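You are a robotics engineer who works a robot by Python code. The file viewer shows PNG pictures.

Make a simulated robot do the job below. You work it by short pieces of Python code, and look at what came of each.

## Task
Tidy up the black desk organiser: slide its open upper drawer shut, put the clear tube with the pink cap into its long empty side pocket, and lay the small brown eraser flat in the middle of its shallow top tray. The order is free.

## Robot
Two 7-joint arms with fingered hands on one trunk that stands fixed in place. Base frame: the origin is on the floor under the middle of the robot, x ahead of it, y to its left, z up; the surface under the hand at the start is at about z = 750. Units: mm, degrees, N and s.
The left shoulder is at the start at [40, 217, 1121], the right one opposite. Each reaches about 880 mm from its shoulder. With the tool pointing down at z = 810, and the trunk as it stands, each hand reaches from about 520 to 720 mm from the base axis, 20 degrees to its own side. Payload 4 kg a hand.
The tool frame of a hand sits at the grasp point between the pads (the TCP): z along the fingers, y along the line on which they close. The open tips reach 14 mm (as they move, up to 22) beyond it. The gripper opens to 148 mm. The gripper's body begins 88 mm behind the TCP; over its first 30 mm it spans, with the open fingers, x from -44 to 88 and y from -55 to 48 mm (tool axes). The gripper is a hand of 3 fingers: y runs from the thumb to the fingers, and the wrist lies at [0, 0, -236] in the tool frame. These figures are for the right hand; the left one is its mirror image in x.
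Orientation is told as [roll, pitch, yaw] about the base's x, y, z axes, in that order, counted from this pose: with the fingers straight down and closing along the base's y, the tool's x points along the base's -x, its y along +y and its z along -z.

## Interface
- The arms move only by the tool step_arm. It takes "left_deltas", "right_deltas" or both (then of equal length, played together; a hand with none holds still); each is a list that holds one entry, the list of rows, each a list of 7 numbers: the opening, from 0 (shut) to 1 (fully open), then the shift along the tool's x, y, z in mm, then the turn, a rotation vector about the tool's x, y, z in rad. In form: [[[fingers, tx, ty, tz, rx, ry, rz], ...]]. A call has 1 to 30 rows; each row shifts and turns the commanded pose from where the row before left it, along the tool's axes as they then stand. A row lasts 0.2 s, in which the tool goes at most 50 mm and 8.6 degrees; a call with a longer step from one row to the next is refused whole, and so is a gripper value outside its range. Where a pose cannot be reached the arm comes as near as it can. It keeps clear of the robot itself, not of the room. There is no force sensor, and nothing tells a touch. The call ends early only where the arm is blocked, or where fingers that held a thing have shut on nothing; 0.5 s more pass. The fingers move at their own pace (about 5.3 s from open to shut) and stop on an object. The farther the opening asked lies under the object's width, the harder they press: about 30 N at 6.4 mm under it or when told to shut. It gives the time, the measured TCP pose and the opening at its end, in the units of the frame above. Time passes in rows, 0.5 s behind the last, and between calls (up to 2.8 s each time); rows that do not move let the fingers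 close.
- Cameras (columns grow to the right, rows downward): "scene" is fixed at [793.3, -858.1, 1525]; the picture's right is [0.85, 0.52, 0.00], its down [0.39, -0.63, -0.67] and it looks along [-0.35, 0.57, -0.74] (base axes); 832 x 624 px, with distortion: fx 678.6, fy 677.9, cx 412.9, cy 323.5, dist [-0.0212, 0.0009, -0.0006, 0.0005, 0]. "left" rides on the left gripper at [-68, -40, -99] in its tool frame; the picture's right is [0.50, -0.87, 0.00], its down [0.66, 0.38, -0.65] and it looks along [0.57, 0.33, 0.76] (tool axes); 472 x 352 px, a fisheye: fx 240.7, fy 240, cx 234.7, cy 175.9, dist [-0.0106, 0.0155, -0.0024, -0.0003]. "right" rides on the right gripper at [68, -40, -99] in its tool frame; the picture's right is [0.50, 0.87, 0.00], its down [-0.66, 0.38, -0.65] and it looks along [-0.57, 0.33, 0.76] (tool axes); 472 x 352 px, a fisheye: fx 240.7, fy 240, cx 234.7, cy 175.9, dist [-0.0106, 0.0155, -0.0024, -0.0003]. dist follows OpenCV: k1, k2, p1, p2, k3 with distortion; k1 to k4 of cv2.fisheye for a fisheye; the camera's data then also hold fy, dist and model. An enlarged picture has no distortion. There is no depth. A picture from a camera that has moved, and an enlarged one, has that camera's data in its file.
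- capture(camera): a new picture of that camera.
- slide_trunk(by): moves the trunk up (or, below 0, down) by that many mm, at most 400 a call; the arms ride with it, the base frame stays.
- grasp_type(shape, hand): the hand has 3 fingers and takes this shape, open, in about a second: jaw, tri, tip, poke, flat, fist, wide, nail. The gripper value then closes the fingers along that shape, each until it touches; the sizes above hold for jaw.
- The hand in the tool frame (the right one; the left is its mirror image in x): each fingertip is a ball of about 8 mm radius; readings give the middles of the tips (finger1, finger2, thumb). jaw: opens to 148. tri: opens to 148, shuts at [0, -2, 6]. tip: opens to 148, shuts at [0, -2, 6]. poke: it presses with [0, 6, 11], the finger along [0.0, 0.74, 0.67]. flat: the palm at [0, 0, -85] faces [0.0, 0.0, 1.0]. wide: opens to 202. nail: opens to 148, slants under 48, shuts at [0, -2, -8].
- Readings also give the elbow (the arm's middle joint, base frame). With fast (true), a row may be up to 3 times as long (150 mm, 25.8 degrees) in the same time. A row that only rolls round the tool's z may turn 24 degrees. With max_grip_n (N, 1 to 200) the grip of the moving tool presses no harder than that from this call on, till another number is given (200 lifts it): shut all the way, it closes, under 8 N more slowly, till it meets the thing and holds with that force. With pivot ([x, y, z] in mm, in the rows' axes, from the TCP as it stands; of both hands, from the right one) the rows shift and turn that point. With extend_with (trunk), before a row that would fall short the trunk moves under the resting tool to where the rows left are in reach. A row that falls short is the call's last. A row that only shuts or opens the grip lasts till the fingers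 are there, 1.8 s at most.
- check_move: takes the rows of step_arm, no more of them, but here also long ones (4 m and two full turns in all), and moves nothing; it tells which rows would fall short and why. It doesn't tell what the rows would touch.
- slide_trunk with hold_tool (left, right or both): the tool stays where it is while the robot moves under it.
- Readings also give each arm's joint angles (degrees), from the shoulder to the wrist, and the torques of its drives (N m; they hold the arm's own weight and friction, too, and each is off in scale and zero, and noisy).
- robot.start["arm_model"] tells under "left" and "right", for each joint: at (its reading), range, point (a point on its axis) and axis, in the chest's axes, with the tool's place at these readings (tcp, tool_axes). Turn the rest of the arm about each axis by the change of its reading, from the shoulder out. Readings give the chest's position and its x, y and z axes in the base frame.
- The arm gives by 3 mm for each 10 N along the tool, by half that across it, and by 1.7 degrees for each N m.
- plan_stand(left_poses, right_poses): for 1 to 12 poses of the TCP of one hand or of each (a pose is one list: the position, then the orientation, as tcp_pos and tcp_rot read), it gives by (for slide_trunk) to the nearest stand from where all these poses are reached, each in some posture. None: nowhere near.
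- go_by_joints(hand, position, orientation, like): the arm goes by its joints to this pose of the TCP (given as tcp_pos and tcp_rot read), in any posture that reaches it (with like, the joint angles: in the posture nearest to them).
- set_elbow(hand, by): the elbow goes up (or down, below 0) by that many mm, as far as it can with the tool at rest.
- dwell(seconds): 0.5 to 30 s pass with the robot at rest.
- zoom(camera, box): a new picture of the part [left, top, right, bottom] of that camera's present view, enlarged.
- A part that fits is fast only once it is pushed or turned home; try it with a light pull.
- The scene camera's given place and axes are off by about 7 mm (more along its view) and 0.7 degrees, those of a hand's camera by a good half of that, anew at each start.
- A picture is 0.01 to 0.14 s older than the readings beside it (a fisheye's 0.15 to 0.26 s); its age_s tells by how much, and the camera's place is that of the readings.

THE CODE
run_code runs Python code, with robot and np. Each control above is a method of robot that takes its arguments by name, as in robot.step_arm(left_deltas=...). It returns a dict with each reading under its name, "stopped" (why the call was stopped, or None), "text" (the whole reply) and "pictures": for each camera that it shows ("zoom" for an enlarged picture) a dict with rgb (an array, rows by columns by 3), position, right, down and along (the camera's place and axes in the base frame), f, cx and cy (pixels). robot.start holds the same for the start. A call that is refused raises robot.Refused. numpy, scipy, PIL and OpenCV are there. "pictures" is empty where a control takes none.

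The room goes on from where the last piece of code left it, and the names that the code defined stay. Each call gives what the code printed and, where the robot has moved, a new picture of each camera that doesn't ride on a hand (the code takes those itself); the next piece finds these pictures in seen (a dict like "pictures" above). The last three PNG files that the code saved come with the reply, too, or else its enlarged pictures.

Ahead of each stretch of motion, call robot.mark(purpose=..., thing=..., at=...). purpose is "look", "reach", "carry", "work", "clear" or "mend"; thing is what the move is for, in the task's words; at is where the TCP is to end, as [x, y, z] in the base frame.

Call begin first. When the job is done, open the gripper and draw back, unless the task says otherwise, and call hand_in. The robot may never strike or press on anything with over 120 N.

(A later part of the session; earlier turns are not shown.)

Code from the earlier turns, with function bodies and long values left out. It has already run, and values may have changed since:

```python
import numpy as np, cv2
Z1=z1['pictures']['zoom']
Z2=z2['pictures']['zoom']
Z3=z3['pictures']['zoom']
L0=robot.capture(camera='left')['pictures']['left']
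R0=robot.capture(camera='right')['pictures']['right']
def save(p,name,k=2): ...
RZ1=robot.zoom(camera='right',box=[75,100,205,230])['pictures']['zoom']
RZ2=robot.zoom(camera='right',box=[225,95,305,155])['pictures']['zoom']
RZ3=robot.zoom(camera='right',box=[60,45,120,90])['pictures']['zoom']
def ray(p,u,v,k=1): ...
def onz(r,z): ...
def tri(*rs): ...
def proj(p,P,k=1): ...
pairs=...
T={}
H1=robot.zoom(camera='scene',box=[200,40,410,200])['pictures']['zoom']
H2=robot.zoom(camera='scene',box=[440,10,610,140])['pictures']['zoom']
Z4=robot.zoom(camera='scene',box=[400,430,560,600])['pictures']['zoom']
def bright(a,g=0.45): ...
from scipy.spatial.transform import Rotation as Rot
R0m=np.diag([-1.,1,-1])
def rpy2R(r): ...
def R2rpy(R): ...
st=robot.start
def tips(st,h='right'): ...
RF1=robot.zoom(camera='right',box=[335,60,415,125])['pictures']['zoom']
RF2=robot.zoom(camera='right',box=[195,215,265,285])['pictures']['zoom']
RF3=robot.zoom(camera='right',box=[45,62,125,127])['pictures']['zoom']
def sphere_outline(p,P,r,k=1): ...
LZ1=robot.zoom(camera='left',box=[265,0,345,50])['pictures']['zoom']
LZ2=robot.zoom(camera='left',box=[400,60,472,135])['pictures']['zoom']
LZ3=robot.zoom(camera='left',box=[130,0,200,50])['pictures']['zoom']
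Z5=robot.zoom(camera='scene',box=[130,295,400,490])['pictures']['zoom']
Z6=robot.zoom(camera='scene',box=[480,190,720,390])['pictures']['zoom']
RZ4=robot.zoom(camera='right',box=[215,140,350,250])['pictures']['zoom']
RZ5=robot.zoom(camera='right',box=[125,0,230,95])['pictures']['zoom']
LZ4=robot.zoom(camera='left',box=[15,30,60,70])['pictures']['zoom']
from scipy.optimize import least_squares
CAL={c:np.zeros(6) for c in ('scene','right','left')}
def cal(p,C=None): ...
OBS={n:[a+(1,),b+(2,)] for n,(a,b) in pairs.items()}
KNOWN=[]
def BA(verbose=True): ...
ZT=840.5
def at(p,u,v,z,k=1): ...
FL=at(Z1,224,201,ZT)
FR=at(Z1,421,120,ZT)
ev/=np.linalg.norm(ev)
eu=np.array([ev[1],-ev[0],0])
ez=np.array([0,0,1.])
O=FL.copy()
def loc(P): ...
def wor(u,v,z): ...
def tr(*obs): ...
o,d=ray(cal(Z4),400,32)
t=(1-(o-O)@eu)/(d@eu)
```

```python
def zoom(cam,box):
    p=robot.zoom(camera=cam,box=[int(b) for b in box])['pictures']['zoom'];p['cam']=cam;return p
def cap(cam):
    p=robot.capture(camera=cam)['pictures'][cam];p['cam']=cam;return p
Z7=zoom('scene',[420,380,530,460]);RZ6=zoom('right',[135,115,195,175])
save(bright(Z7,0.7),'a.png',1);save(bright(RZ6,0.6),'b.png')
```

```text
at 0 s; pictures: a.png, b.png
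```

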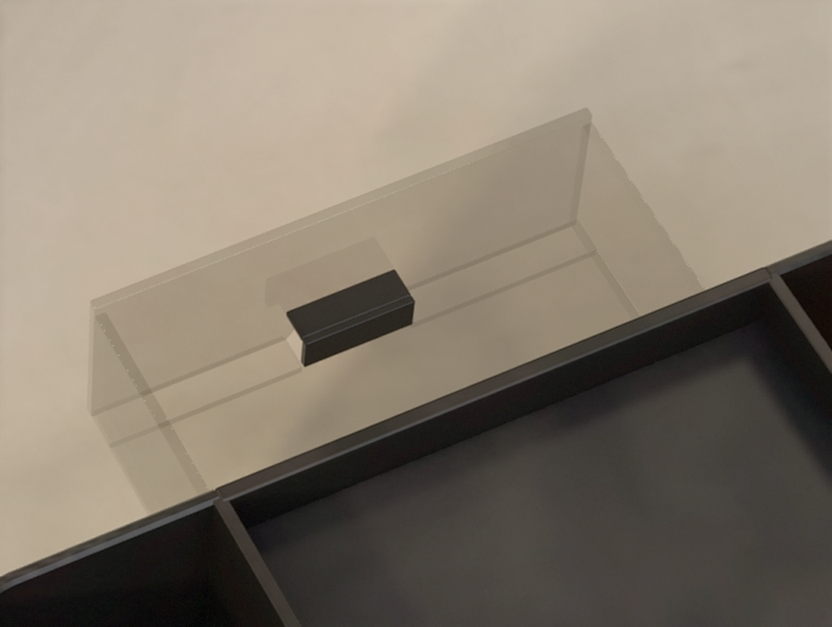

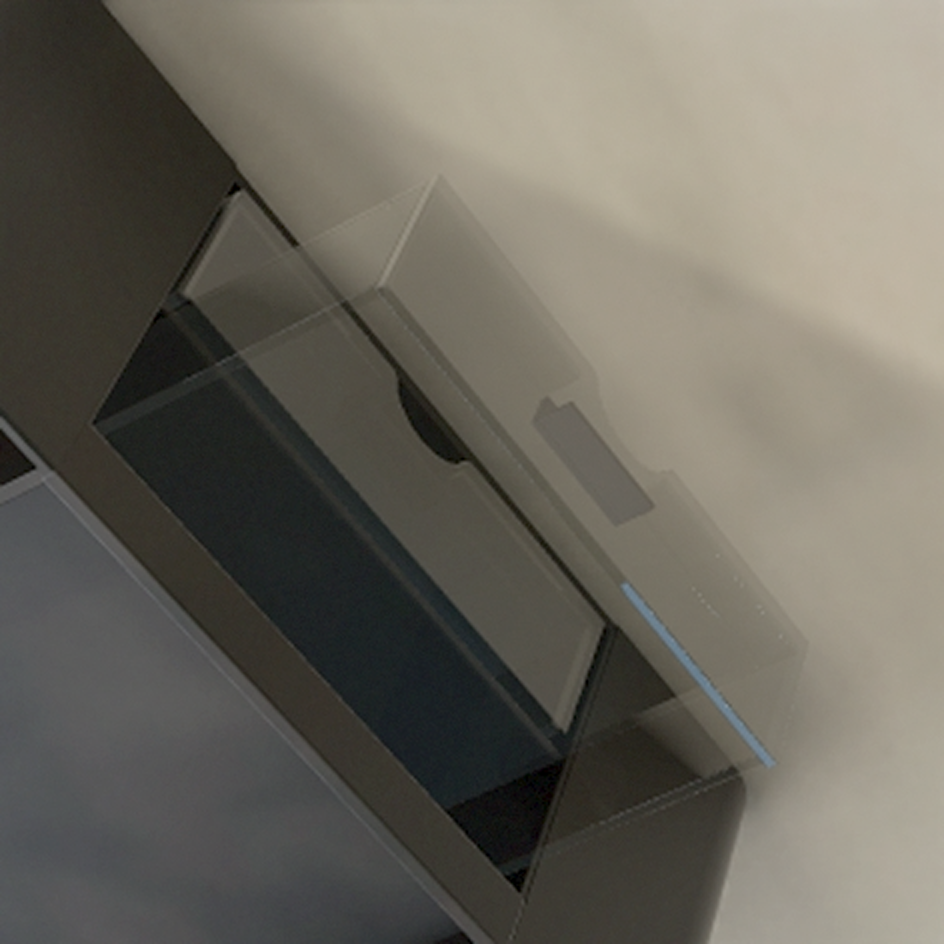

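```python
AM=robot.start['arm_model']
def fk(q,h='right',chest=None,full=False):
    m=AM[h];R=np.eye(3);t=np.zeros(3);pts=[]
    for i in range(7):
        p=np.array(m['point'][i]);a=np.array(m['axis'][i]);a=a/np.linalg.norm(a)
        pts.append(R@p+t)
        Ri=Rot.from_rotvec(a*np.radians(q[i]-m['at'][i])).as_matrix()
        t=t+R@(p-Ri@p);R=R@Ri
    C=np.array(st['chest axes']).T;c=np.array(st['chest position']) if chest is None else chest
    P=C@(R@np.array(m['tcp'])+t)+c;RR=C@R@np.array(m['tool_axes']).T
    if full: return P,RR,np.array(pts)@C.T+c
    return P,RR
print(fk(st['right_joint angles'],full=True))
def ik(P,R,q0,h='right',w=0.02,chest=None):
    rg=np.array(AM[h]['range'])
    def f(q):
        p,r=fk(q,h,chest);return np.concatenate([p-P,200*Rot.from_matrix(r@R.T).as_rotvec(),w*(q-q0)])
    s=least_squares(f,np.clip(q0,rg[:,0]+1,rg[:,1]-1),bounds=(rg[:,0],rg[:,1]),max_nfev=60)
    return s.x,np.linalg.norm(s.fun[:6])
def rot(ax,deg): 
    ax=np.array(ax,float);return Rot.from_rotvec(ax/np.linalg.norm(ax)*np.radians(deg)).as_matrix()
capC=np.array([470.9,-221,764.])
def tube_pose(th,head=93.3,C=capC,r=24.2):
    R=rot(ez,head-90)@rot([1,0,0],-th)@R0m
    return C-R@np.array([0,r/2,8.]),R
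rng=np.random.default_rng(0);rg=np.array(AM['right']['range'])
for th in (50,65):
    P,R=tube_pose(th);print(th,P,R2rpy(R),R[:,2])
    sols=[]
    for i in range(25):
        q,e=ik(P,R,rng.uniform(rg[:,0],rg[:,1]))
        if e<1: sols.append((q,fk(q,full=True)[2][3]))
    for q,el in sorted(sols,key=lambda s:s[1][1]): print(q,el)
    print(robot.plan_stand(right_poses=[list(P)+list(R2rpy(R))])['text'])
```

```text
(array([ 345.1, -373.5, 1131.8]), array([[-1.,  0.,  0.],
       [ 0.,  1., -0.],
       [-0., -0., -1.]]), array([[  40.5, -145.9, 1122.7],
       [  40.5, -216. , 1122.7],
       [  47.8, -302. , 1190.2],
       [  93.1, -495.2, 1354.1],
       [ 181.6, -469.4, 1371.7],
       [ 344.1, -373.2, 1367.4],
       [ 344.3, -373.3, 1312.4]]))
50 [ 471.  -222.6  778.4] [-50.    0.    3.3] [ 0.  -0.8 -0.6]
[  77.3   16.3 -108.1   92.   139.2 -164.    60.5] [ 388.4 -291.  1034.9]
[  83.4   13.8 -117.6   92.  -164.   143.1  113.1] [ 397.6 -277.4 1067.3]
[  99.4   -0.8 -147.    92.  -116.7   99.6  142.1] [ 404.8 -194.5 1157.5]
[ 25.2 -14.4 -15.   92.1  40.8 164.   -1.4] [ 216.6 -117.6  816.7]
[  23.6  -23.    -4.6   92.1  -22.8 -137.4  -59.2] [202.3 -71.  827.5]
by: 0.0
65 [ 470.8 -218.9  778.3] [-65.    0.    3.3] [ 0.1 -0.9 -0.4]
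[  83.2    2.6 -130.2   81.9 -164.   149.6  109.7] [ 401.7 -209.3 1060.5]
[  84.7    1.3 -133.    81.9 -157.2  144.1  114.6] [ 402.8 -202.2 1068.5]
[  91.    -6.3 -147.    81.9  133.9 -121.7   34.5] [ 402.2 -159.8 1104.1]
[ 21.7 -23.   -8.4  81.9  45.6 131.5  29.4] [192.1 -69.2 823. ]
[ 21.7 -23.   -8.4  81.9  45.6 131.5  29.4] [192.1 -69.2 823. ]
[ 21.7 -23.   -8.4  81.9  45.6 131.5  29.4] [192.1 -69.2 823. ]
[  21.7  -23.    -8.4   82.   -38.4 -131.5  -54.6] [192.1 -69.2 823. ]
[  21.7  -23.    -8.4   82.   -38.4 -131.5  -54.6] [192.1 -69.2 823. ]
by: 0.0
at 0 s; pictures: scene
```

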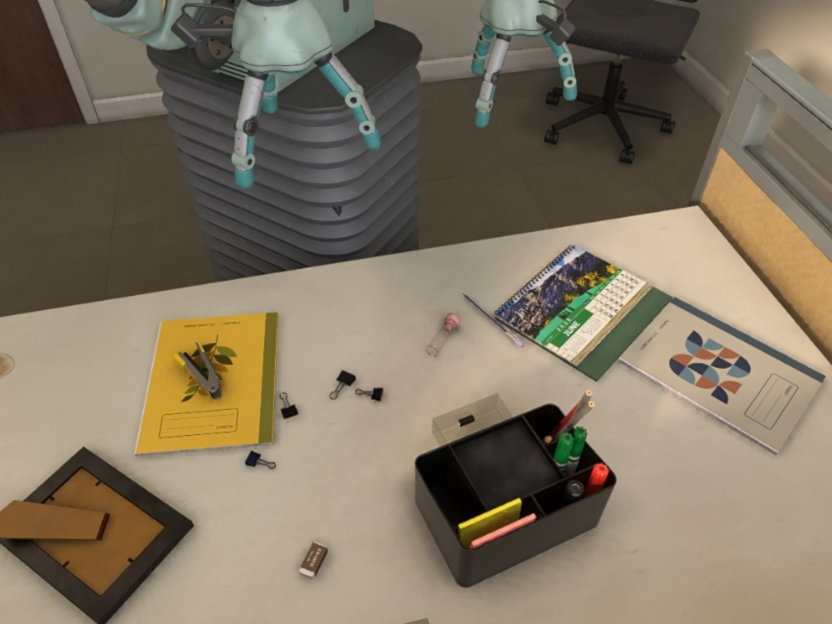

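```python
def pose(s,h='right'): return np.array(s[h+'_tcp_pos'],float),rpy2R(s[h+'_tcp_rot'])
def row(g,A,B):
    (P0,Ra),(P1,Rb)=A,B
    return [float(g)]+[float(x) for x in Ra.T@(P1-P0)]+[float(x) for x in Rot.from_matrix(Ra.T@Rb).as_rotvec()]
def rows_of(A,ps,g):
    out=[]
    for i,B in enumerate(ps):
        out.append(row(g if np.isscalar(g) else g[i],A,B));A=B
    return out
yawU=np.degrees(np.arctan2(eu[1],eu[0]))
def drawer_pose(u,z=812,tilt=45,r=32):
    R=rot(ev,-tilt)@rot(ez,yawU+30)@R0m
    mid=np.array([-0.433*r,-0.25*r,9.])
    return wor(u,49,z)-R@mid,R
def pocket_pose(th,u,v,z,lean=10,yaw=0,r=24.2):
    R=rot(ev,-lean)@rot(ez,yawU-yaw)@rot([1,0,0],90-th)@R0m
    return wor(u,v,z)-R@np.array([0,r/2,8.]),R
A=pose(st);AL=pose(st,'left')
print(drawer_pose(-80)[1][:,2],pocket_pose(60,50,-28,826)[1][:,2])
for th in (50,55,60,65):
    ps=[drawer_pose(-85),drawer_pose(-9),drawer_pose(-60,840),tube_pose(th,C=capC+[0,30,60]),tube_pose(th),tube_pose(th-10,C=capC+[0,0,100]),pocket_pose(th,45,-28,930,6,8),pocket_pose(th,45,-28,826,6,8)]
    rr=rows_of(A,ps,0.3)
    ll=rows_of(AL,[(AL[0]+[-30,260,40],AL[1])]*len(ps),1)
    print(th,robot.check_move(right_deltas=[rr],left_deltas=[ll])['text'])
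```

```text
[ 0.6 -0.4 -0.7] [ 0.4  0.3 -0.9]
50 right hand would fall short: row 1, 2, 3, 4, 5, 6, 7, 8 (row 1: joint 1, 5, 7 at its end (1 is at the shoulder); short by 23.0 mm and 3.0 degrees; another posture of the arm reaches the last pose; with extend_with the robot looks for a place from which the rows are in reach)
left fingertips at the last pose, as now bent (base frame): [[490.0, 254.0, 1093.0], [348.0, 254.0, 1093.0], [419.0, 131.0, 1093.0]]
right fingertips at the last pose, as now bent (base frame): [[577.0, -443.0, 841.0], [683.0, -536.0, 856.0], [575.0, -565.0, 769.0]]
55 right hand would fall short: row 1, 2, 3, 4, 5, 6, 7, 8 (row 1: joint 1, 5, 7 at its end (1 is at the shoulder); short by 23.0 mm and 3.0 degrees; another posture of the arm reaches the last pose; with extend_with the robot looks for a place from which the rows are in reach)
left fingertips at the last pose, as now bent (base frame): [[490.0, 254.0, 1093.0], [348.0, 254.0, 1093.0], [419.0, 131.0, 1093.0]]
right fingertips at the last pose, as now bent (base frame): [[578.0, -442.0, 839.0], [684.0, -535.0, 854.0], [571.0, -568.0, 775.0]]
60 right hand would fall short: row 1, 2, 3, 4, 5, 6, 7, 8 (row 1: joint 1, 5, 7 at its end (1 is at the shoulder); short by 23.0 mm and 3.0 degrees; another posture of the arm reaches the last pose; with extend_with the robot looks for a place from which the rows are in reach)
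left fingertips at the last pose, as now bent (base frame): [[490.0, 254.0, 1093.0], [348.0, 254.0, 1093.0], [419.0, 131.0, 1093.0]]
right fingertips at the last pose, as now bent (base frame): [[579.0, -441.0, 837.0], [685.0, -534.0, 852.0], [568.0, -571.0, 782.0]]
65 right hand would fall short: row 1, 2, 3, 4, 5, 6, 7, 8 (row 1: joint 1, 5, 7 at its end (1 is at the shoulder); short by 23.0 mm and 3.0 degrees; another posture of the arm reaches the last pose; with extend_with the robot looks for a place from which the rows are in reach)
left fingertips at the last pose, as now bent (base frame): [[490.0, 254.0, 1093.0], [348.0, 254.0, 1093.0], [419.0, 131.0, 1093.0]]
right fingertips at the last pose, as now bent (base frame): [[580.0, -440.0, 835.0], [686.0, -533.0, 850.0], [565.0, -574.0, 789.0]]
at 0 s; pictures: scene
```

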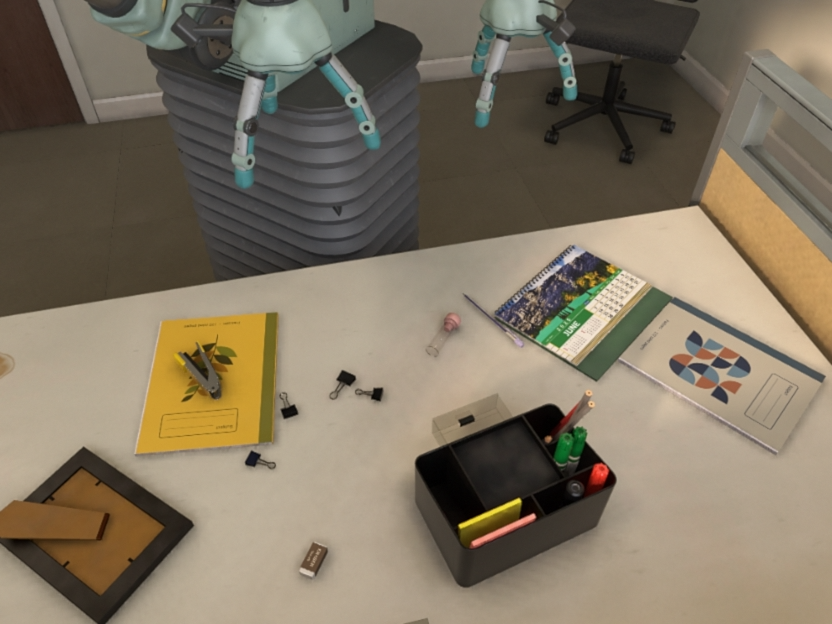

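```python
def ik3(P,R,q3,q0,chest=None):
    def full(x): return np.array([x[0],x[1],q3,x[2],x[3],x[4],x[5]])
    def f(x):
        p,r=fk(full(x),'right',chest);return np.concatenate([p-P,200*Rot.from_matrix(r@R.T).as_rotvec()])
    s=least_squares(f,np.delete(q0,2),bounds=([-90,-60,12,-400,0,-400],[200,90,150,400,180,400]),max_nfev=50)
    q=full(s.x);q[[4,6]]=(q[[4,6]]+180)%360-180
    return q,np.linalg.norm(s.fun)
erC=(T['er1']+T['er2']+T['er3']+T['er4'])/4
def lean_pose(P,yaw,lean):
    d=P[:2]-np.array([40,-217.]);d/=np.linalg.norm(d)
    return np.array(P,float),rot([d[1],-d[0],0],lean)@rot(ez,yaw)@R0m
keys={'pre':drawer_pose(-130,900,35),'dr0':drawer_pose(-70),'dr1':drawer_pose(-9),'tube':tube_pose(60),'pocket':pocket_pose(60,45,-28,826,6,8),'eraser':lean_pose(np.array([517,-630,766.]),10,6),'tray':lean_pose(wor(48,48,845),10,10)}
for n,(P,R) in keys.items():
    print(n,P,R2rpy(R),R[:,2],np.linalg.norm(P-236*R[:,2]-[40,-216,1122]))
    for q3 in (-40,-70,-100,-120,-140):
        best=None
        for q5 in (-120,0,120):
            q,e=ik3(P,R,q3,np.array([80,30,q3,80,q5,100,60.]))
            if best is None or e<best[1]: best=(q,e)
            if e<0.5: break
        q,e=best;print('   ',q,round(e,1),fk(q,full=True)[2][3])
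```

```text
pre [ 499.8 -336.8  898.2] [-19.3 -29.8   2. ] [ 0.5 -0.3 -0.8] 351.00869104383844
    [ 48.2  47.5 -40.  126.7 147.2 158.8  68.5] 0.0 [ 250.7 -472.1  965.8]
    [  69.3   56.7  -70.   126.7 -179.7  129.7  107. ] 0.0 [ 254.1 -505.7 1053.3]
    [  92.6   57.8 -100.   126.7 -163.8  111.1  128. ] 0.0 [ 260.3 -509.3 1127.4]
    [ 107.7   54.7 -120.   126.7 -155.5   98.6  140.6] 0.0 [ 266.4 -499.1 1179.1]
    [ 121.4   47.5 -140.   126.7 -147.9   83.5  155. ] 0.0 [ 275.5 -472.  1239.2]
dr0 [ 550.5 -370.   807.1] [-26.6 -37.8   6. ] [ 0.6 -0.4 -0.7] 404.2242728053252
    [ 33.6  45.2 -40.  114.7 153.6 117.3  92.5] 0.0 [ 209.9 -461.7  909.9]
    [ 53.4  54.3 -70.  114.7 167.2 108.6 116. ] 0.0 [ 236.4 -496.1  990.4]
    [  75.4   55.4 -100.   114.7  177.1   99.3  135. ] 0.0 [ 263.6 -499.9 1059.5]
    [  89.7   52.3 -120.   114.7 -177.    92.   148.2] 0.0 [ 284.3 -489.2 1106.7]
    [ 102.5   45.2 -140.   114.7 -171.2   82.6  164.3] 0.0 [ 310.1 -461.7 1159.1]
dr1 [ 601.5 -403.5  807.1] [-26.6 -37.8   6. ] [ 0.6 -0.4 -0.7] 457.3377305977601
    [ 38.7  44.6 -40.  101.8 162.8 104.8  93.7] 0.0 [ 229.6 -458.6  923.4]
    [ 56.9  53.1 -70.  101.8 175.9  95.9 115.4] 0.0 [ 249.  -491.   999.2]
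    [  77.4   54.1 -100.   101.8 -174.4   86.4  133.4] 0.0 [ 271.7 -494.7 1065.8]
    [  90.7   51.2 -120.   101.8 -168.5   79.   146. ] 0.0 [ 290.  -484.3 1110.7]
    [ 102.4   44.6 -140.   101.8 -163.    69.7  161.2] 0.0 [ 312.9 -458.6 1159. ]
tube [ 470.8 -220.1  778.5] [-60.    0.    3.3] [ 0.  -0.9 -0.5] 516.1970909771313
    [ 24.2  -1.  -40.   88.3  32.8 180.   -1.1] 51.4 [ 211.2 -190.5  799.4]
    [ 57.7 -13.1 -70.   19.5  93.9 180.   34.2] 84.6 [ 341.3 -105.4  944.8]
    [  71.9   17.3 -100.    87.2  146.7  180.    68.6] 46.6 [ 378.9 -296.  1006.6]
    [  80.2    8.5 -120.    85.6  178.8  161.3   97.6] 0.0 [ 397.9 -244.1 1046.1]
    [  90.9   -0.5 -140.    85.6 -136.   124.   129.7] 0.0 [ 406.  -193.4 1105.8]
pocket [ 609.7 -518.   826.7] [ 30.8  -5.9 -41.3] [ 0.4  0.3 -0.9] 614.2730296739965
    [  58.8   53.3  -40.    47.3 -120.7   90.8   85.4] 0.0 [ 252.7 -497.2 1021.5]
    [ 70.   57.7 -70.   47.3 -95.7  78.2  89. ] 0.0 [ 250.  -509.6 1057.4]
    [  83.1   58.3 -100.    47.3  -72.2   68.2   87.9] 0.0 [ 255.5 -511.2 1091.5]
    [  91.5   56.7 -120.    47.3  -55.2   62.8   84.4] 0.0 [ 263.5 -506.8 1113.5]
    [  98.5   53.3 -140.    47.3  -35.7   58.7   78. ] 0.0 [ 275.4 -497.1 1134.6]
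eraser [ 517. -630.  766.] [-4.7 -3.8 10.2] [ 0.1 -0.1 -1. ] 618.9375929269601
    [  55.8   54.2  -40.    44.5 -152.3  102.2   29.9] 0.0 [ 243.2 -501.1 1013.2]
    [  66.6   58.4  -70.    44.5 -127.7   90.5   38.3] 0.0 [ 242.3 -512.4 1046.7]
    [  79.3   59.  -100.    44.5 -105.3   79.5   42.8] 0.0 [ 249.4 -513.8 1078. ]
    [  87.4   57.4 -120.    44.5  -89.6   72.4   43.7] 0.0 [ 258.2 -509.8 1097.9]
    [  94.2   54.2 -140.    44.5  -71.7   65.4   42.4] 0.0 [ 270.9 -501.  1116.6]
tray [ 663.5 -445.2  845. ] [-5.1 -8.6 10.4] [ 0.2 -0.1 -1. ] 624.8578999929813
    [  71.3   32.2  -40.    40.7 -170.5  111.9   40.2] 0.0 [ 350.4 -394.5 1042.1]
    [  79.2   36.8  -70.    40.7 -140.3   99.7   51.6] 0.0 [ 346.4 -412.3 1075. ]
    [  88.7   37.5 -100.    40.7 -111.8   86.8   58.3] 0.0 [ 348.2 -414.8 1110.7]
    [  94.8   35.7 -120.    40.7  -92.4   78.5   60. ] 0.0 [ 352.5 -408.1 1133.8]
    [  99.8   32.2 -140.    40.7  -71.5   70.9   58.8] 0.0 [ 359.1 -394.4 1154.3]
at 0 s; pictures: none, as the robot has not moved
```

```python
qs=np.array(st['right_joint angles'])
def show_path(qa,qb):
    Pa=fk(qa)[0];Pb=fk(qb)[0];d=(Pb-Pa)/np.linalg.norm(Pb-Pa);L=0;pp=Pa;dev=0;rr=0;Rp=fk(qa)[1];o=[]
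    for s in np.linspace(0,1,9):
        p,r,pts=fk(qa+(qb-qa)*s,full=True);L+=np.linalg.norm(p-pp);pp=p;dev=max(dev,np.linalg.norm(np.cross(p-Pa,d)))
        rr+=np.degrees(Rot.from_matrix(Rp.T@r).magnitude());Rp=r;o.append((p,r[:,2],pts[3]))
    return L,dev,rr,o
for nm,(P,R) in {'a':drawer_pose(-150,930,35),'b':drawer_pose(-120,880,45),'c':drawer_pose(-120,900,25)}.items():
    for q3 in (-50,-70,-90,-110,-130):
        for br,q0 in (('+',[80,55,q3,115,-150,100,130]),('-',[80,55,q3,115,70,-100,10])):
            q,e=ik(P,R,np.array(q0,float),w=np.array([0,0,1,0,0,0,0]))
            L,dev,rr,o=show_path(qs,q)
            print(nm,br,q,round(e,1),'len',round(L),'dev',round(dev),'rot',round(rr),'mid',o[4][0],o[4][1])
```

```text
a + [  77.4   60.7  -71.4  128.8 -164.   123.7  110.7] 22.8 len 470 dev 171 rot 51 mid [ 332.2 -485.9  962.4] [ 0.1 -0.  -1. ]
a - [  59.3   51.2  -50.   130.9  119.1 -162.3   40.8] 0.0 len 753 dev 229 rot 264 mid [ 548.  -432.6 1223.2] [1.  0.1 0.2]
a + [  85.    59.5  -82.1  129.4 -164.   122.6  116.3] 12.7 len 484 dev 176 rot 56 mid [ 329.7 -482.5  951.3] [ 0.1 -0.  -1. ]
a - [  74.1   56.3  -70.   130.9  105.  -138.2   29.7] 0.0 len 658 dev 209 rot 239 mid [ 537.3 -400.9 1216.4] [0.9 0.3 0.1]
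a + [  92.1   58.1  -92.5  130.5 -164.   120.3  122.6] 2.7 len 496 dev 179 rot 61 mid [ 328.2 -477.5  939.4] [ 0.1 -0.  -1. ]
a - [  89.7   57.8  -90.   130.9   98.6 -123.2   26.3] 0.0 len 596 dev 191 rot 226 mid [ 528.8 -382.5 1199.8] [0.9 0.4 0.1]
a + [ 105.4   56.3 -110.   130.9 -157.   109.7  134.1] 0.0 len 499 dev 174 rot 68 mid [ 334.2 -461.6  925.7] [ 0.1  0.  -1. ]
a - [ 105.4   56.3 -110.   130.9   93.8 -109.7   24.8] 0.0 len 553 dev 173 rot 216 mid [ 521.6 -360.  1179.3] [0.9 0.5 0.1]
a + [ 120.2   51.2 -130.   130.9 -148.4   94.8  147.4] 0.0 len 509 dev 167 rot 77 mid [ 350.  -431.6  908.2] [ 0.1  0.1 -1. ]
a - [ 120.2   51.2 -130.   130.9   88.7  -94.8   24.5] 0.0 len 545 dev 168 rot 207 mid [ 513.5 -323.  1154.4] [0.8 0.6 0.1]
b + [  73.9   63.4  -78.6  123.9 -164.   104.2  118.3] 48.3 len 512 dev 179 rot 56 mid [ 349.4 -510.9  945. ] [ 0.2 -0.1 -1. ]
b - [  46.    50.4  -50.   129.    77.6 -140.8   17.2] 0.0 len 679 dev 205 rot 228 mid [ 549.7 -403.8 1186.8] [1.  0.3 0.1]
b + [  86.    60.7  -94.7  124.  -164.   103.9  126. ] 38.4 len 532 dev 185 rot 62 mid [ 344.7 -504.5  926.9] [ 0.1 -0.1 -1. ]
b - [  60.6   55.5  -70.   129.    76.5 -130.4   21.9] 0.0 len 614 dev 188 rot 217 mid [ 543.5 -394.2 1167.1] [0.9 0.3 0.1]
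b + [  96.3   57.  -109.6  124.6 -164.   102.2  135. ] 28.5 len 548 dev 186 rot 70 mid [ 343.4 -492.5  906.9] [ 0.1 -0.  -1. ]
b - [  76.1   57.1  -90.   129.    75.  -121.2   25.8] 0.0 len 555 dev 171 rot 209 mid [ 536.9 -385.2 1146.2] [0.9 0.4 0. ]
b + [ 104.9   52.6 -123.2  125.8 -164.    98.9  145.1] 19.1 len 562 dev 188 rot 77 mid [ 345.2 -476.1  886.4] [ 0.1  0.  -1. ]
b - [  91.7   55.5 -110.   129.    73.  -111.8   29.7] 0.0 len 513 dev 152 rot 202 mid [ 530.9 -368.9 1122.2] [ 0.9  0.5 -0. ]
b + [ 112.4   47.2 -136.5  127.2 -164.    93.6  157. ] 10.1 len 582 dev 187 rot 85 mid [ 350.5 -454.2  864.6] [ 0.1  0.  -1. ]
b - [ 106.3   50.4 -130.   129.    70.  -100.9   34.5] 0.0 len 515 dev 138 rot 197 mid [ 524.8 -336.6 1093.3] [ 0.8  0.5 -0. ]
c + [  68.1   57.2  -61.5  117.2 -164.   125.3   99.9] 9.3 len 488 dev 170 rot 45 mid [ 346.1 -499.3  960.9] [ 0.1  0.  -1. ]
c - [  59.8   52.3  -50.   117.8  108.7 -141.3   15.9] 0.0 len 790 dev 248 rot 254 mid [ 555.  -454.5 1238.9] [1.  0.2 0.2]
c + [  73.9   57.   -70.   117.8 -163.3  123.8  104.6] 0.0 len 498 dev 174 rot 49 mid [ 343.2 -497.6  952.8] [ 0.1  0.  -1. ]
c - [  73.9   57.   -70.   117.8  103.  -123.8   10.9] 0.0 len 713 dev 227 rot 236 mid [ 547.5 -433.5 1222.4] [0.9 0.3 0.1]
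c + [  88.8   58.4  -90.   117.8 -151.7  110.3  116.9] 0.0 len 497 dev 169 rot 58 mid [ 345.4 -486.5  942.5] [ 0.1  0.1 -1. ]
c - [  88.8   58.4  -90.   117.7   99.7 -110.3    8.2] 0.0 len 647 dev 209 rot 224 mid [ 540.5 -417.8 1202. ] [0.9 0.4 0.1]
c + [ 103.8   57.  -110.   117.8 -142.2   97.4  127.1] 0.0 len 499 dev 163 rot 67 mid [ 352.5 -469.5  928.1] [ 0.1  0.1 -1. ]
c - [ 103.8   57.  -110.   117.7   97.2  -97.4    6.5] 0.0 len 593 dev 188 rot 214 mid [ 534.4 -397.  1178.5] [0.9 0.5 0.1]
c + [ 117.8   52.3 -130.   117.8 -133.2   83.1  137.3] 0.0 len 511 dev 156 rot 76 mid [ 366.9 -440.9  909.5] [ 0.1  0.2 -1. ]
c - [ 117.8   52.3 -130.   117.7   94.7  -83.1    5. ] 0.0 len 567 dev 171 rot 206 mid [ 528.3 -361.8 1150.9] [0.8 0.6 0.1]
at 0 s; pictures: none, as the robot has not moved
```

```python
P,R=drawer_pose(-165,945,24)
q,e=ik(P,R,np.array([110,52,-122,115,-140,90,135.]),w=np.array([0,0,1,0,0,0,0]))
print(P,R2rpy(R),q,e)
L,dev,rr,o=show_path(qs,q);print(L,dev,rr)
for p,z,el in o: print(p,loc(p),z,el)
print('tray edge',at(RZ3,0,370,752,2),at(RZ3,320,770,752,2))
for uv in ((30,200),(100,330),(235,450),(290,525),(200,410)): print(uv,at(R0,*uv,751,2))
qpre=q;Ppre,Rpre=P,R
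```

```text
[ 470.5 -317.7  946.7] [-12.6 -20.6  -0.9] [ 120.7   54.2 -122.   125.7 -132.2   95.4  134.9] 4.229199792185525e-13
460.01142304037654 150.07203414555076 73.08727608947757
[ 345.1 -373.5 1131.8] [-257.6  -66.4 1131.8] [ 0. -0. -1.] [  93.1 -495.2 1354.1]
[ 322.4 -440.3 1097.8] [-240.  -134.7 1097.8] [ 0.1  0.1 -1. ] [  39.8 -534.  1304.9]
[ 312.1 -468.9 1042.7] [-232.9 -164.2 1042.7] [ 0.1  0.1 -1. ] [  16.4 -562.  1241.1]
[ 322.6 -460.3  984.3] [-228.9 -151.3  984.3] [ 0.1  0.2 -1. ] [  25.9 -577.9 1178.3]
[ 349.7 -424.5  938.6] [-225.8 -106.6  938.6] [ 0.1  0.2 -1. ] [  63.6 -581.7 1131.3]
[ 383.2 -377.1  913. ] [-223.8  -48.5  913. ] [ 0.1  0.2 -1. ] [ 118.9 -573.8 1111.1]
[ 415.3 -334.9  906.8] [-220.     4.4  906.8] [ 0.1  0.1 -1. ] [ 177.6 -555.9 1122.6]
[ 444.1 -312.2  917.4] [-208.4   39.1  917.4] [ 0.2 -0.  -1. ] [ 225.3 -529.8 1164.2]
[ 470.5 -317.7  946.7] [-183.3   49.   946.7] [ 0.3 -0.2 -0.9] [ 250.1 -497.4 1228.5]
tray edge [ 543.8 -733.5  752. ] [ 601.6 -676.2  752. ]
(30, 200) [ 694.7 -871.3  751. ]
(100, 330) [ 882.8 -731.4  751. ]
(235, 450) [1048.1 -456.7  751. ]
(290, 525) [1269.6 -299.3  751. ]
(200, 410) [ 970.9 -533.7  751. ]
at 0 s; pictures: none, as the robot has not moved
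```

```python
P,R=drawer_pose(-165,910,26)
q,e=ik(P,R,np.array([110,52,-118,115,-140,90,135.]),w=np.array([0,0,1,0,0,0,0]))
print(P,q,min(x[0][2] for x in show_path(qs,q)[3]))
fl=lambda a:[float(x) for x in a]
robot.mark(purpose='reach',thing='open upper drawer',at=fl(drawer_pose(-72,813,30)[0]))
S=robot.go_by_joints(hand='right',position=fl(P),orientation=fl(R2rpy(R)),like=fl(q))
print(S['text'])
R1=cap('right');save(R1,'a.png')
```

```text
[ 470.5 -317.6  911.1] [ 111.5   55.2 -118.   127.7 -141.9   97.9  137.7] 879.5828127047059
time_s: 5.7
left_tcp_pos: [449.7, -47.6, 1056.8]
left_tcp_rot: [0.1, 0.3, 0.2]
left_grip_width: 147.9
left_shape: jaw
left_fingertips: [[-72.2, 41.4, 5.8], [71.3, 41.0, 5.3], [0.3, -81.5, 6.1]]
left_joint angles: [114.2, 5.7, -91.2, 86.2, -103.4, 113.5, -46.3]
left_joint torques: [15.98, 1.77, 6.18, -1.75, -0.07, 0.05, -0.32]
left_elbow: [377.3, 225.9, 1271.2]
right_tcp_pos: [469.8, -316.6, 910.6]
right_tcp_rot: [-13.6, -22.4, -0.4]
right_grip_width: 147.8
right_shape: jaw
right_fingertips: [[71.0, 41.0, 5.9], [-70.9, 40.2, 6.0], [-0.2, -82.1, 6.1]]
right_joint angles: [109.7, 56.1, -114.4, 128.8, -143.3, 101.3, 136.1]
right_joint torques: [14.42, -1.75, 4.88, -0.72, -0.46, 0.03, -0.11]
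right_elbow: [260.7, -505.7, 1185.4]
trunk travel left (down, up): [-291.0, 214.0]
chest position: [3.3, -0.7, 1120.2]
chest axes: [[1.0, 0.0, -0.0043], [0.0, 1.0, 0.0016], [0.0043, -0.0016, 1.0]]
at 6 s; pictures: scene, a.png
```

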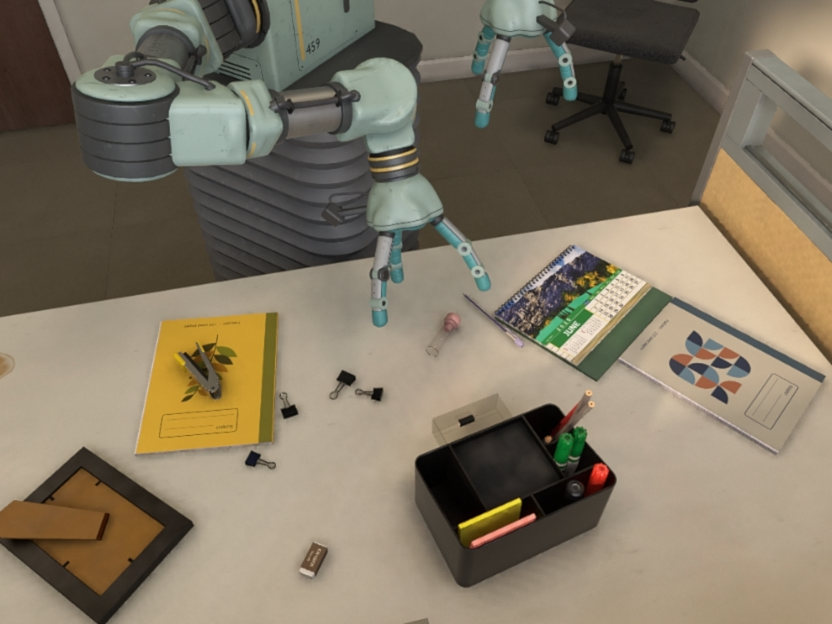

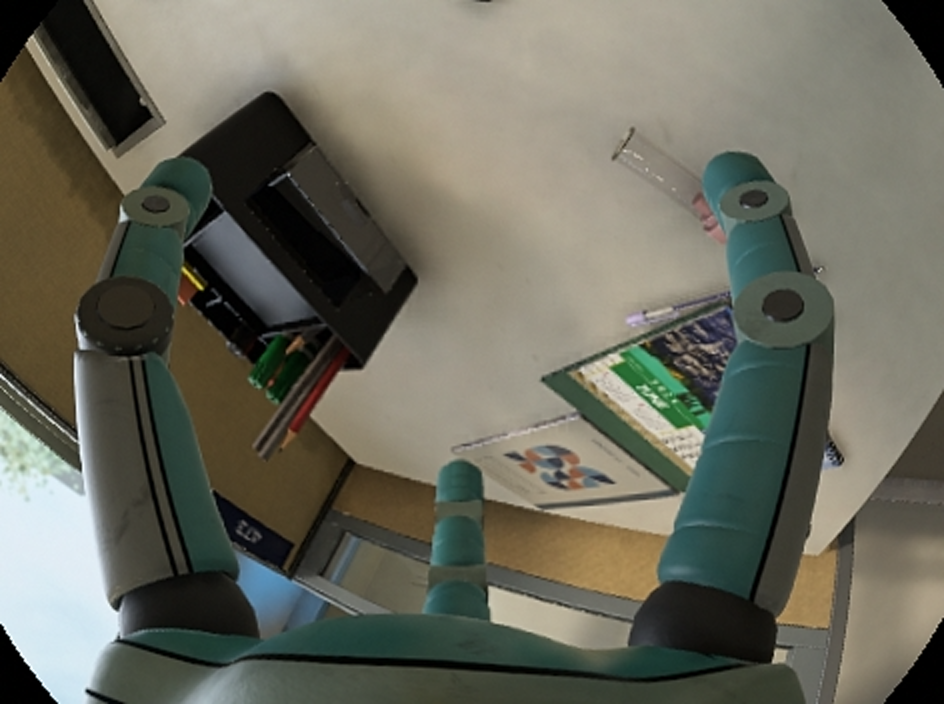

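```python
S1=S
A1=zoom('right',[85,40,215,190]);A2=zoom('right',[295,55,375,130]);A3=zoom('right',[215,140,365,260])
H3=zoom('scene',[350,215,510,340])
def mark(p,pts,k=2,g=1.0):
    im=cv2.resize(bright(p,g),None,fx=k,fy=k,interpolation=cv2.INTER_CUBIC)
    for uv in proj(cal(p),np.array(pts),k):
        if np.all(np.abs(uv)<5000): cv2.circle(im,(int(round(uv[0])),int(round(uv[1]))),4,(255,0,0),1)
    return im
pts=list(T.values())
save(mark(A1,pts+[wor(-51.3,3.7,792.1)],g=0.6),'a.png',1);save(mark(A2,pts),'b.png',1);save(mark(A3,pts),'c.png',1)
```

```text
at 6 s; pictures: a.png, b.png, c.png
```

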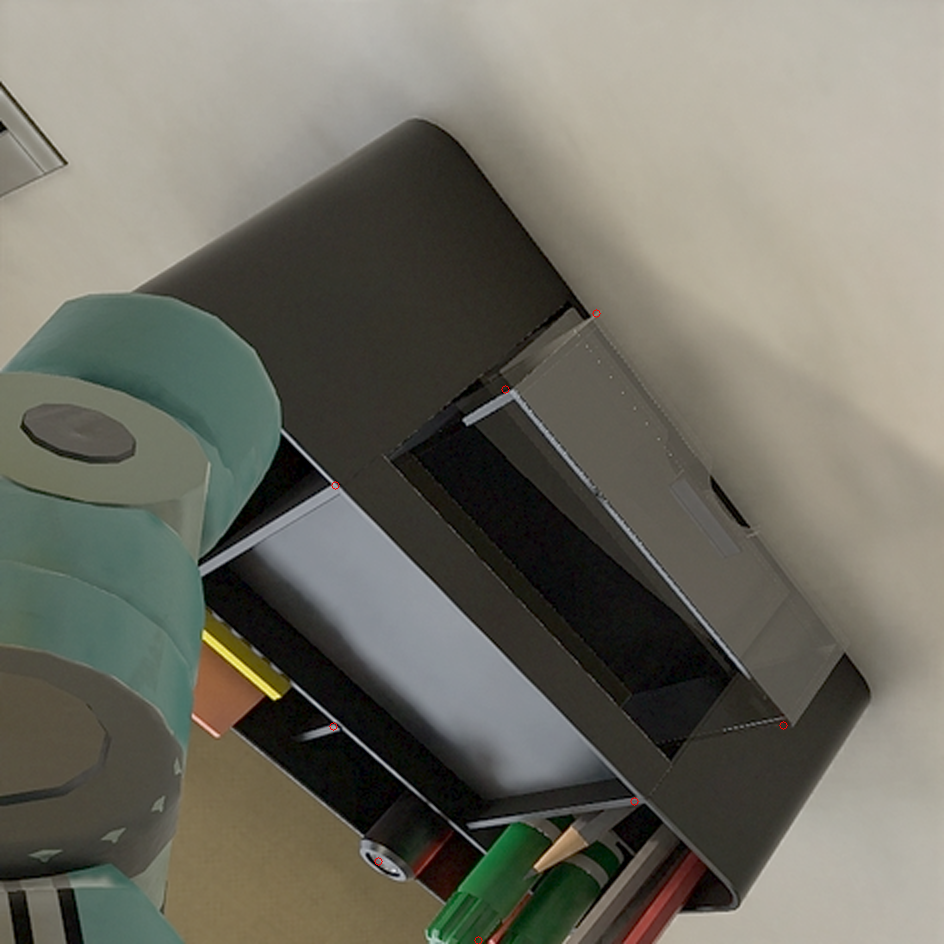

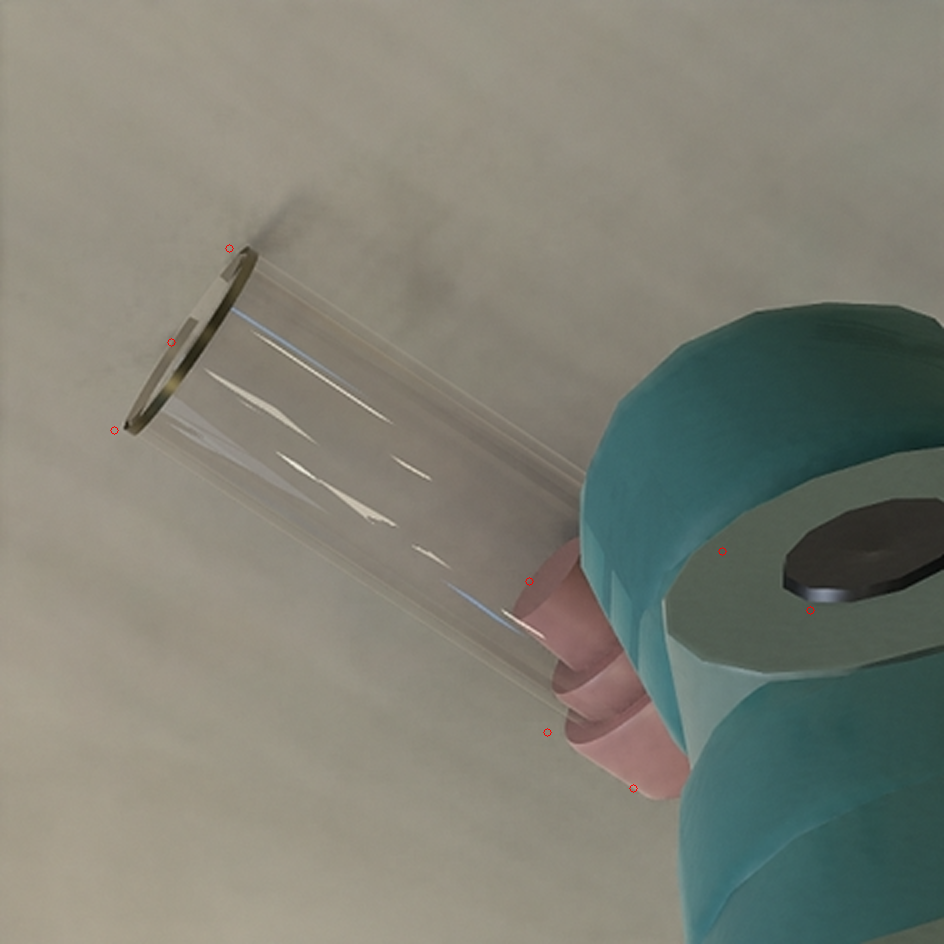

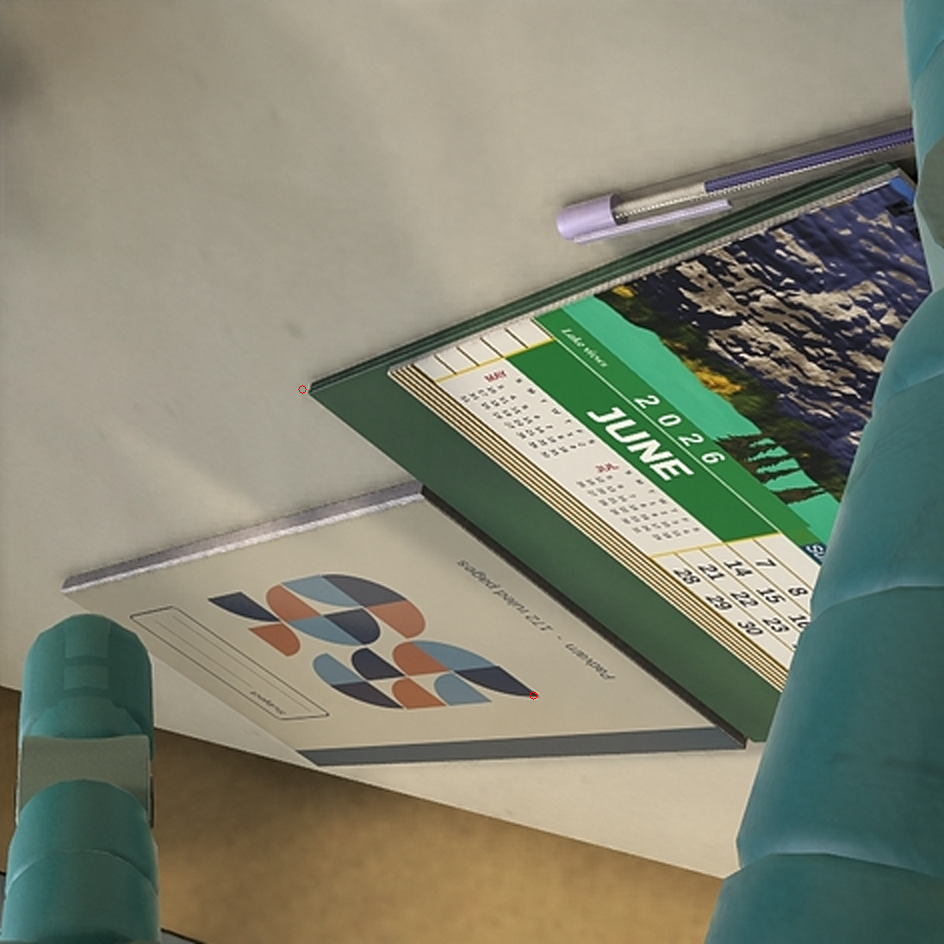

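```python
OBS['trayFL']=[(Z7,217,491,1),(RZ6,47,474,2),(A1,337,486,2)]
OBS['trayFR']=[(Z7,771,270,1),(RZ1,701,561,2),(A1,642,799,2)]
OBS['drawerTL']=[(Z7,91,301,1),(RZ6,381,285,2),(A1,513,388,2)]
OBS['drawerTR']=[(Z7,587,108,1),(RZ6,774,763,2),(A1,792,726,2)]
OBS['drawerBL']=[(Z7,89,411,1),(RZ6,441,174,2),(A1,597,319,2)]
OBS['div'].append((A1,338,728,2));OBS['blackpen'].append((A1,383,864,2))
OBS['tubebottom'].append((A2,187,338,2));OBS['calg'].append((A3,309,392,2));OBS['leaf'].append((A3,540,696,2))
BA()
FL=T['trayFL'];FR=T['trayFR']
print(np.degrees(np.arctan2(*(FR-FL)[[1,0]])),np.degrees(np.arctan2(*(T['drawerTR']-T['drawerTL'])[[1,0]])))
for n in ('trayFL','trayFR','drawerTL','drawerTR','drawerBL','div'): print(n,loc(T[n]))
for n,o in {'openTL':[(RZ6,93,421,2),(A1,388,458,2)],'openTR':[(RZ6,522,896,2),(A1,669,762,2)],'lowBL':[(RZ6,241,190,2),(A1,572,306,2)]}.items():
    P,e=tr(*o);print(n,loc(P),e)
im=H3['rgb'].copy()
for P in tips(S): cv2.polylines(im,[np.round(sphere_outline(cal(H3),P,8)).astype(np.int32)],True,(255,0,0),1)
save(im,'a.png',1)
A=pose(S);AL=pose(S,'left')
for th in (55,60,65):
    ps=[drawer_pose(-72,813,30),drawer_pose(-9,813,30),drawer_pose(-70,850,30),tube_pose(th-5,C=capC+[0,10,50]),tube_pose(th),tube_pose(th-10,C=capC+[0,0,100]),pocket_pose(th,45,-28,930,6,8),pocket_pose(th,45,-28,826,6,8)]
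    rr=rows_of(A,ps,0.3)
    ll=rows_of(AL,[(AL[0]+[-30,260,40],AL[1])]*len(ps),1)
    print(th,robot.check_move(right_deltas=[rr],left_deltas=[ll])['text'])
```

```text
known 0.79 known 1.07 known 0.86 known 1.23 known 0.26 known 0.69 known 0.55 known 0.92 known 1.17 
scene [1.74, -3.68, 8.53, 0.41, -0.15, -0.07]
right [1.98, 2.84, 1.86, -0.05, 0.24, 0.17]
left [-3.22, 1.44, 5.03, -0.21, -0.33, -0.0]
pencil1 [ 718.9 -370.4  925.6] [0.1 0.1]
pencil2 [ 726.4 -379.2  920.1] [0. 0.]
blackpen [ 746.1 -443.4  856.6] [0.1 0.4 0.5]
green1 [ 715.7 -405.2  880.3] [0. 0.]
green2 [ 724.9 -388.9  879.9] [0.1 0.1]
red [ 761.9 -407.3  857.9] [0. 0.]
trayFL [ 595.9 -457.1  838.6] [0.2 0.2 0.3]
trayFR [ 651.2 -374.6  838.7] [0.6 0.5 0.3]
div [ 707.  -466.8  840.4] [0.2 0.5 0.3]
drawerTL [ 555.7 -426.9  822.4] [0.1 0.2 0.2]
drawerTR [ 607.  -348.9  822.4] [0.1 0.3 0.2]
pentip [ 451.1 -151.4  753.9] [0.1 0.1 0.1]
tubebottom [ 474.1 -286.9  760. ] [0.4 0.  0.4]
plugend [ 471.5 -239.3  762. ] [0.1 0.1]
er1 [ 505.3 -614.1  760. ] [0.2 0.2]
er2 [ 523.4 -610.9  760.1] [0. 0.]
er3 [ 529.2 -642.7  759.8] [0.2 0.2]
er4 [ 511.2 -646.   759.8] [0.5 0.5]
deskcorner [709.3 284.7 748.8] [0.1 0.1 0.2]
calcorner [558.2  51.2 756.4] [0.4 0.3 0.3]
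stem [ 180.  -426.2  757. ] [0.2 0.2]
ycorner [  85.3 -450.2  754.8] [0. 0.]
ygreen [ 212.4 -352.5  756.4] [0.1 0.1]
ygreen2 [ 358.2 -540.9  756.5] [0. 0.]
n6 [654.3  20.3 758. ] [0.3 0.3]
leaf [790.2 -39.2 757.1] [0.1 0.6 0.5]
calg [ 700.1 -204.8  752.9] [0.1 0.6 0.5]
drawerBL [ 556.2 -426.8  791.4] [0.5 1.  1.1]
56.17448411632695 56.64159583263405
trayFL [ -2.    1.  838.6]
trayFR [ -0.9 100.4 838.7]
drawerTL [-52.2   4.2 822.4]
drawerTR [-52.   97.7 822.4]
drawerBL [-51.8   4.7 791.4]
div [ 96.2  53.8 840.4]
openTL [ -3.    2.7 824.5] [0.4 0.4]
openTR [ -3.4  99.3 825.8] [0. 0.]
lowBL [ -2.4   4.3 753. ] [0.2 0.2]
55 every row is in reach
left fingertips at the last pose, as now bent (base frame): [[490.0, 254.0, 1092.0], [348.0, 254.0, 1092.0], [419.0, 131.0, 1093.0]]
right fingertips at the last pose, as now bent (base frame): [[580.0, -444.0, 837.0], [686.0, -537.0, 852.0], [572.0, -571.0, 773.0]]
60 every row is in reach
left fingertips at the last pose, as now bent (base frame): [[490.0, 254.0, 1092.0], [348.0, 254.0, 1092.0], [419.0, 131.0, 1093.0]]
right fingertips at the last pose, as now bent (base frame): [[581.0, -443.0, 836.0], [687.0, -536.0, 850.0], [569.0, -573.0, 781.0]]
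65 every row is in reach
left fingertips at the last pose, as now bent (base frame): [[490.0, 254.0, 1092.0], [348.0, 254.0, 1092.0], [419.0, 131.0, 1093.0]]
right fingertips at the last pose, as now bent (base frame): [[582.0, -442.0, 833.0], [688.0, -536.0, 848.0], [566.0, -576.0, 788.0]]
at 6 s; pictures: scene, a.png
```

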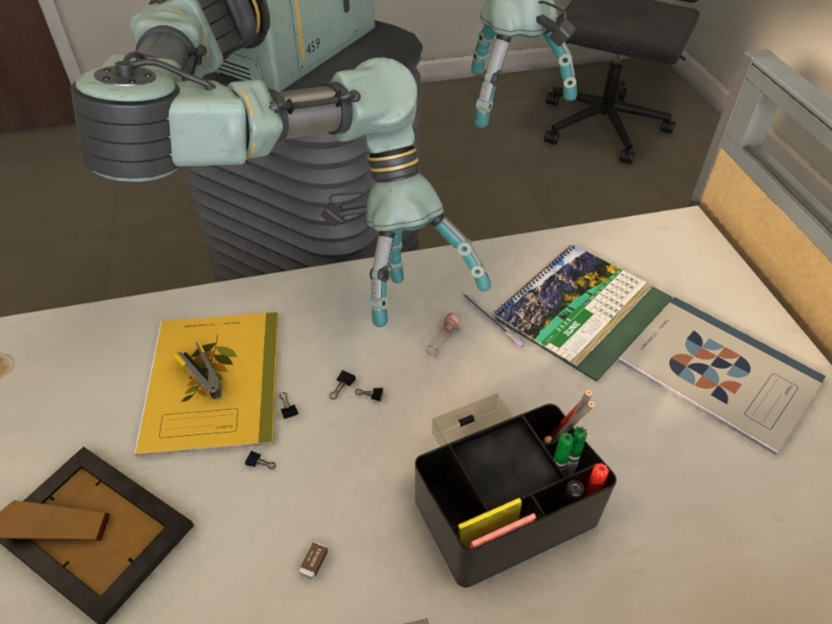

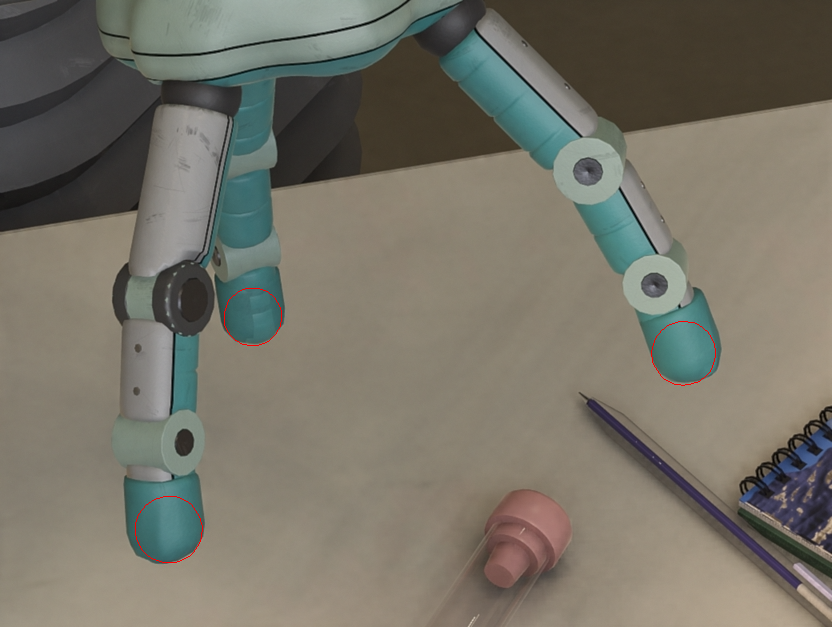

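```python
from scipy.spatial.transform import Slerp
def ease(n,a=0.3):
    t=np.linspace(0,1,2001);v=np.minimum(1,np.minimum(t,1-t)/a+0.05);s=np.cumsum(v);s=(s-s[0])/(s[-1]-s[0])
    return np.interp(np.arange(1,n+1)/n,t,s)
def lerp(A,B,s):
    return A[0]+(B[0]-A[0])*s,A[1]@Rot.from_rotvec(s*Rot.from_matrix(A[1].T@B[1]).as_rotvec()).as_matrix()
def bez(ps,s):
    ps=list(ps)
    while len(ps)>1: ps=[lerp(a,b,s) for a,b in zip(ps[:-1],ps[1:])]
    return ps[0]
def curve(ps,n,a=0.3):
    ss=np.linspace(0,1,201);c=[bez(ps,s) for s in ss]
    d=[0]+[max(np.linalg.norm(q[0]-p[0])/50,np.degrees(Rot.from_matrix(p[1].T@q[1]).magnitude())/8.6) for p,q in zip(c[:-1],c[1:])]
    d=np.cumsum(d);return [bez(ps,s) for s in np.interp(ease(n,a)*d[-1],d,ss)]
def brief(S):
    print('stopped',S['stopped'],'t',S['time_s'])
    for k in ('right_tcp_pos','right_tcp_rot','right_grip_width','right_fingertips','right_joint angles','right_joint torques','right_elbow','chest position'): print(k,S[k])
    print('tips',tips(S).tolist() and np.round(tips(S),1).tolist());print('tips local',np.round([loc(p) for p in tips(S)],1).tolist())
def drawer_pose(u,z=812,tilt=30,r=30):
    R=rot(ev,-tilt)@rot(ez,yawU+30)@R0m
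    mid=np.array([-0.433*r,-0.25*r,10.])
    return wor(u,51,z)-R@mid,R
A=pose(S);AL=pose(S,'left');B=drawer_pose(-72)
ps=curve([A,drawer_pose(-120,822),B],18)
pl=curve([AL,(AL[0]+[-20,210,20],AL[1])],18)
rr=rows_of(A,ps,0.3);ll=rows_of(AL,pl,1)
c=robot.check_move(right_deltas=[rr],left_deltas=[ll])['text'];print(c)
if c.startswith('every'):
    robot.mark(purpose='reach',thing='open upper drawer',at=fl(B[0]))
    S=robot.step_arm(right_deltas=[rr],left_deltas=[ll]);brief(S);print(B[0],R2rpy(B[1]))
    R2=cap('right');save(R2,'a.png');H4=zoom('scene',[380,310,560,460]);save(H4,'b.png',1)
```

```text
every row is in reach
left fingertips at the last pose, as now bent (base frame): [[500.0, 204.0, 1073.0], [358.0, 204.0, 1073.0], [429.0, 81.0, 1073.0]]
right fingertips at the last pose, as now bent (base frame): [[493.0, -331.0, 767.0], [621.0, -331.0, 829.0], [543.0, -449.0, 829.0]]
stopped None t 10.3
right_tcp_pos [549.5, -368.0, 812.4]
right_tcp_rot [-16.3, -25.6, 0.5]
right_grip_width 44.6
right_fingertips [[25.9, 15.2, 5.8], [-25.8, 14.7, 6.0], [0.0, -29.7, 5.8]]
right_joint angles [94.6, 54.1, -116.1, 109.0, -151.4, 83.6, 136.3]
right_joint torques [16.64, 0.36, 5.24, -0.53, -0.54, 0.01, -0.13]
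right_elbow [276.1, -495.4, 1124.2]
chest position [3.9, 0.2, 1118.9]
tips [[530.3, -355.2, 792.3], [576.9, -355.3, 814.6], [548.6, -398.1, 814.9]]
tips local [[-112.7, 50.3, 792.3], [-73.6, 75.8, 814.6], [-73.9, 24.4, 814.9]]
[ 549.7 -367.1  813.2] [-16.1 -25.7   0.5]
at 10 s; pictures: scene, a.png, b.png
```

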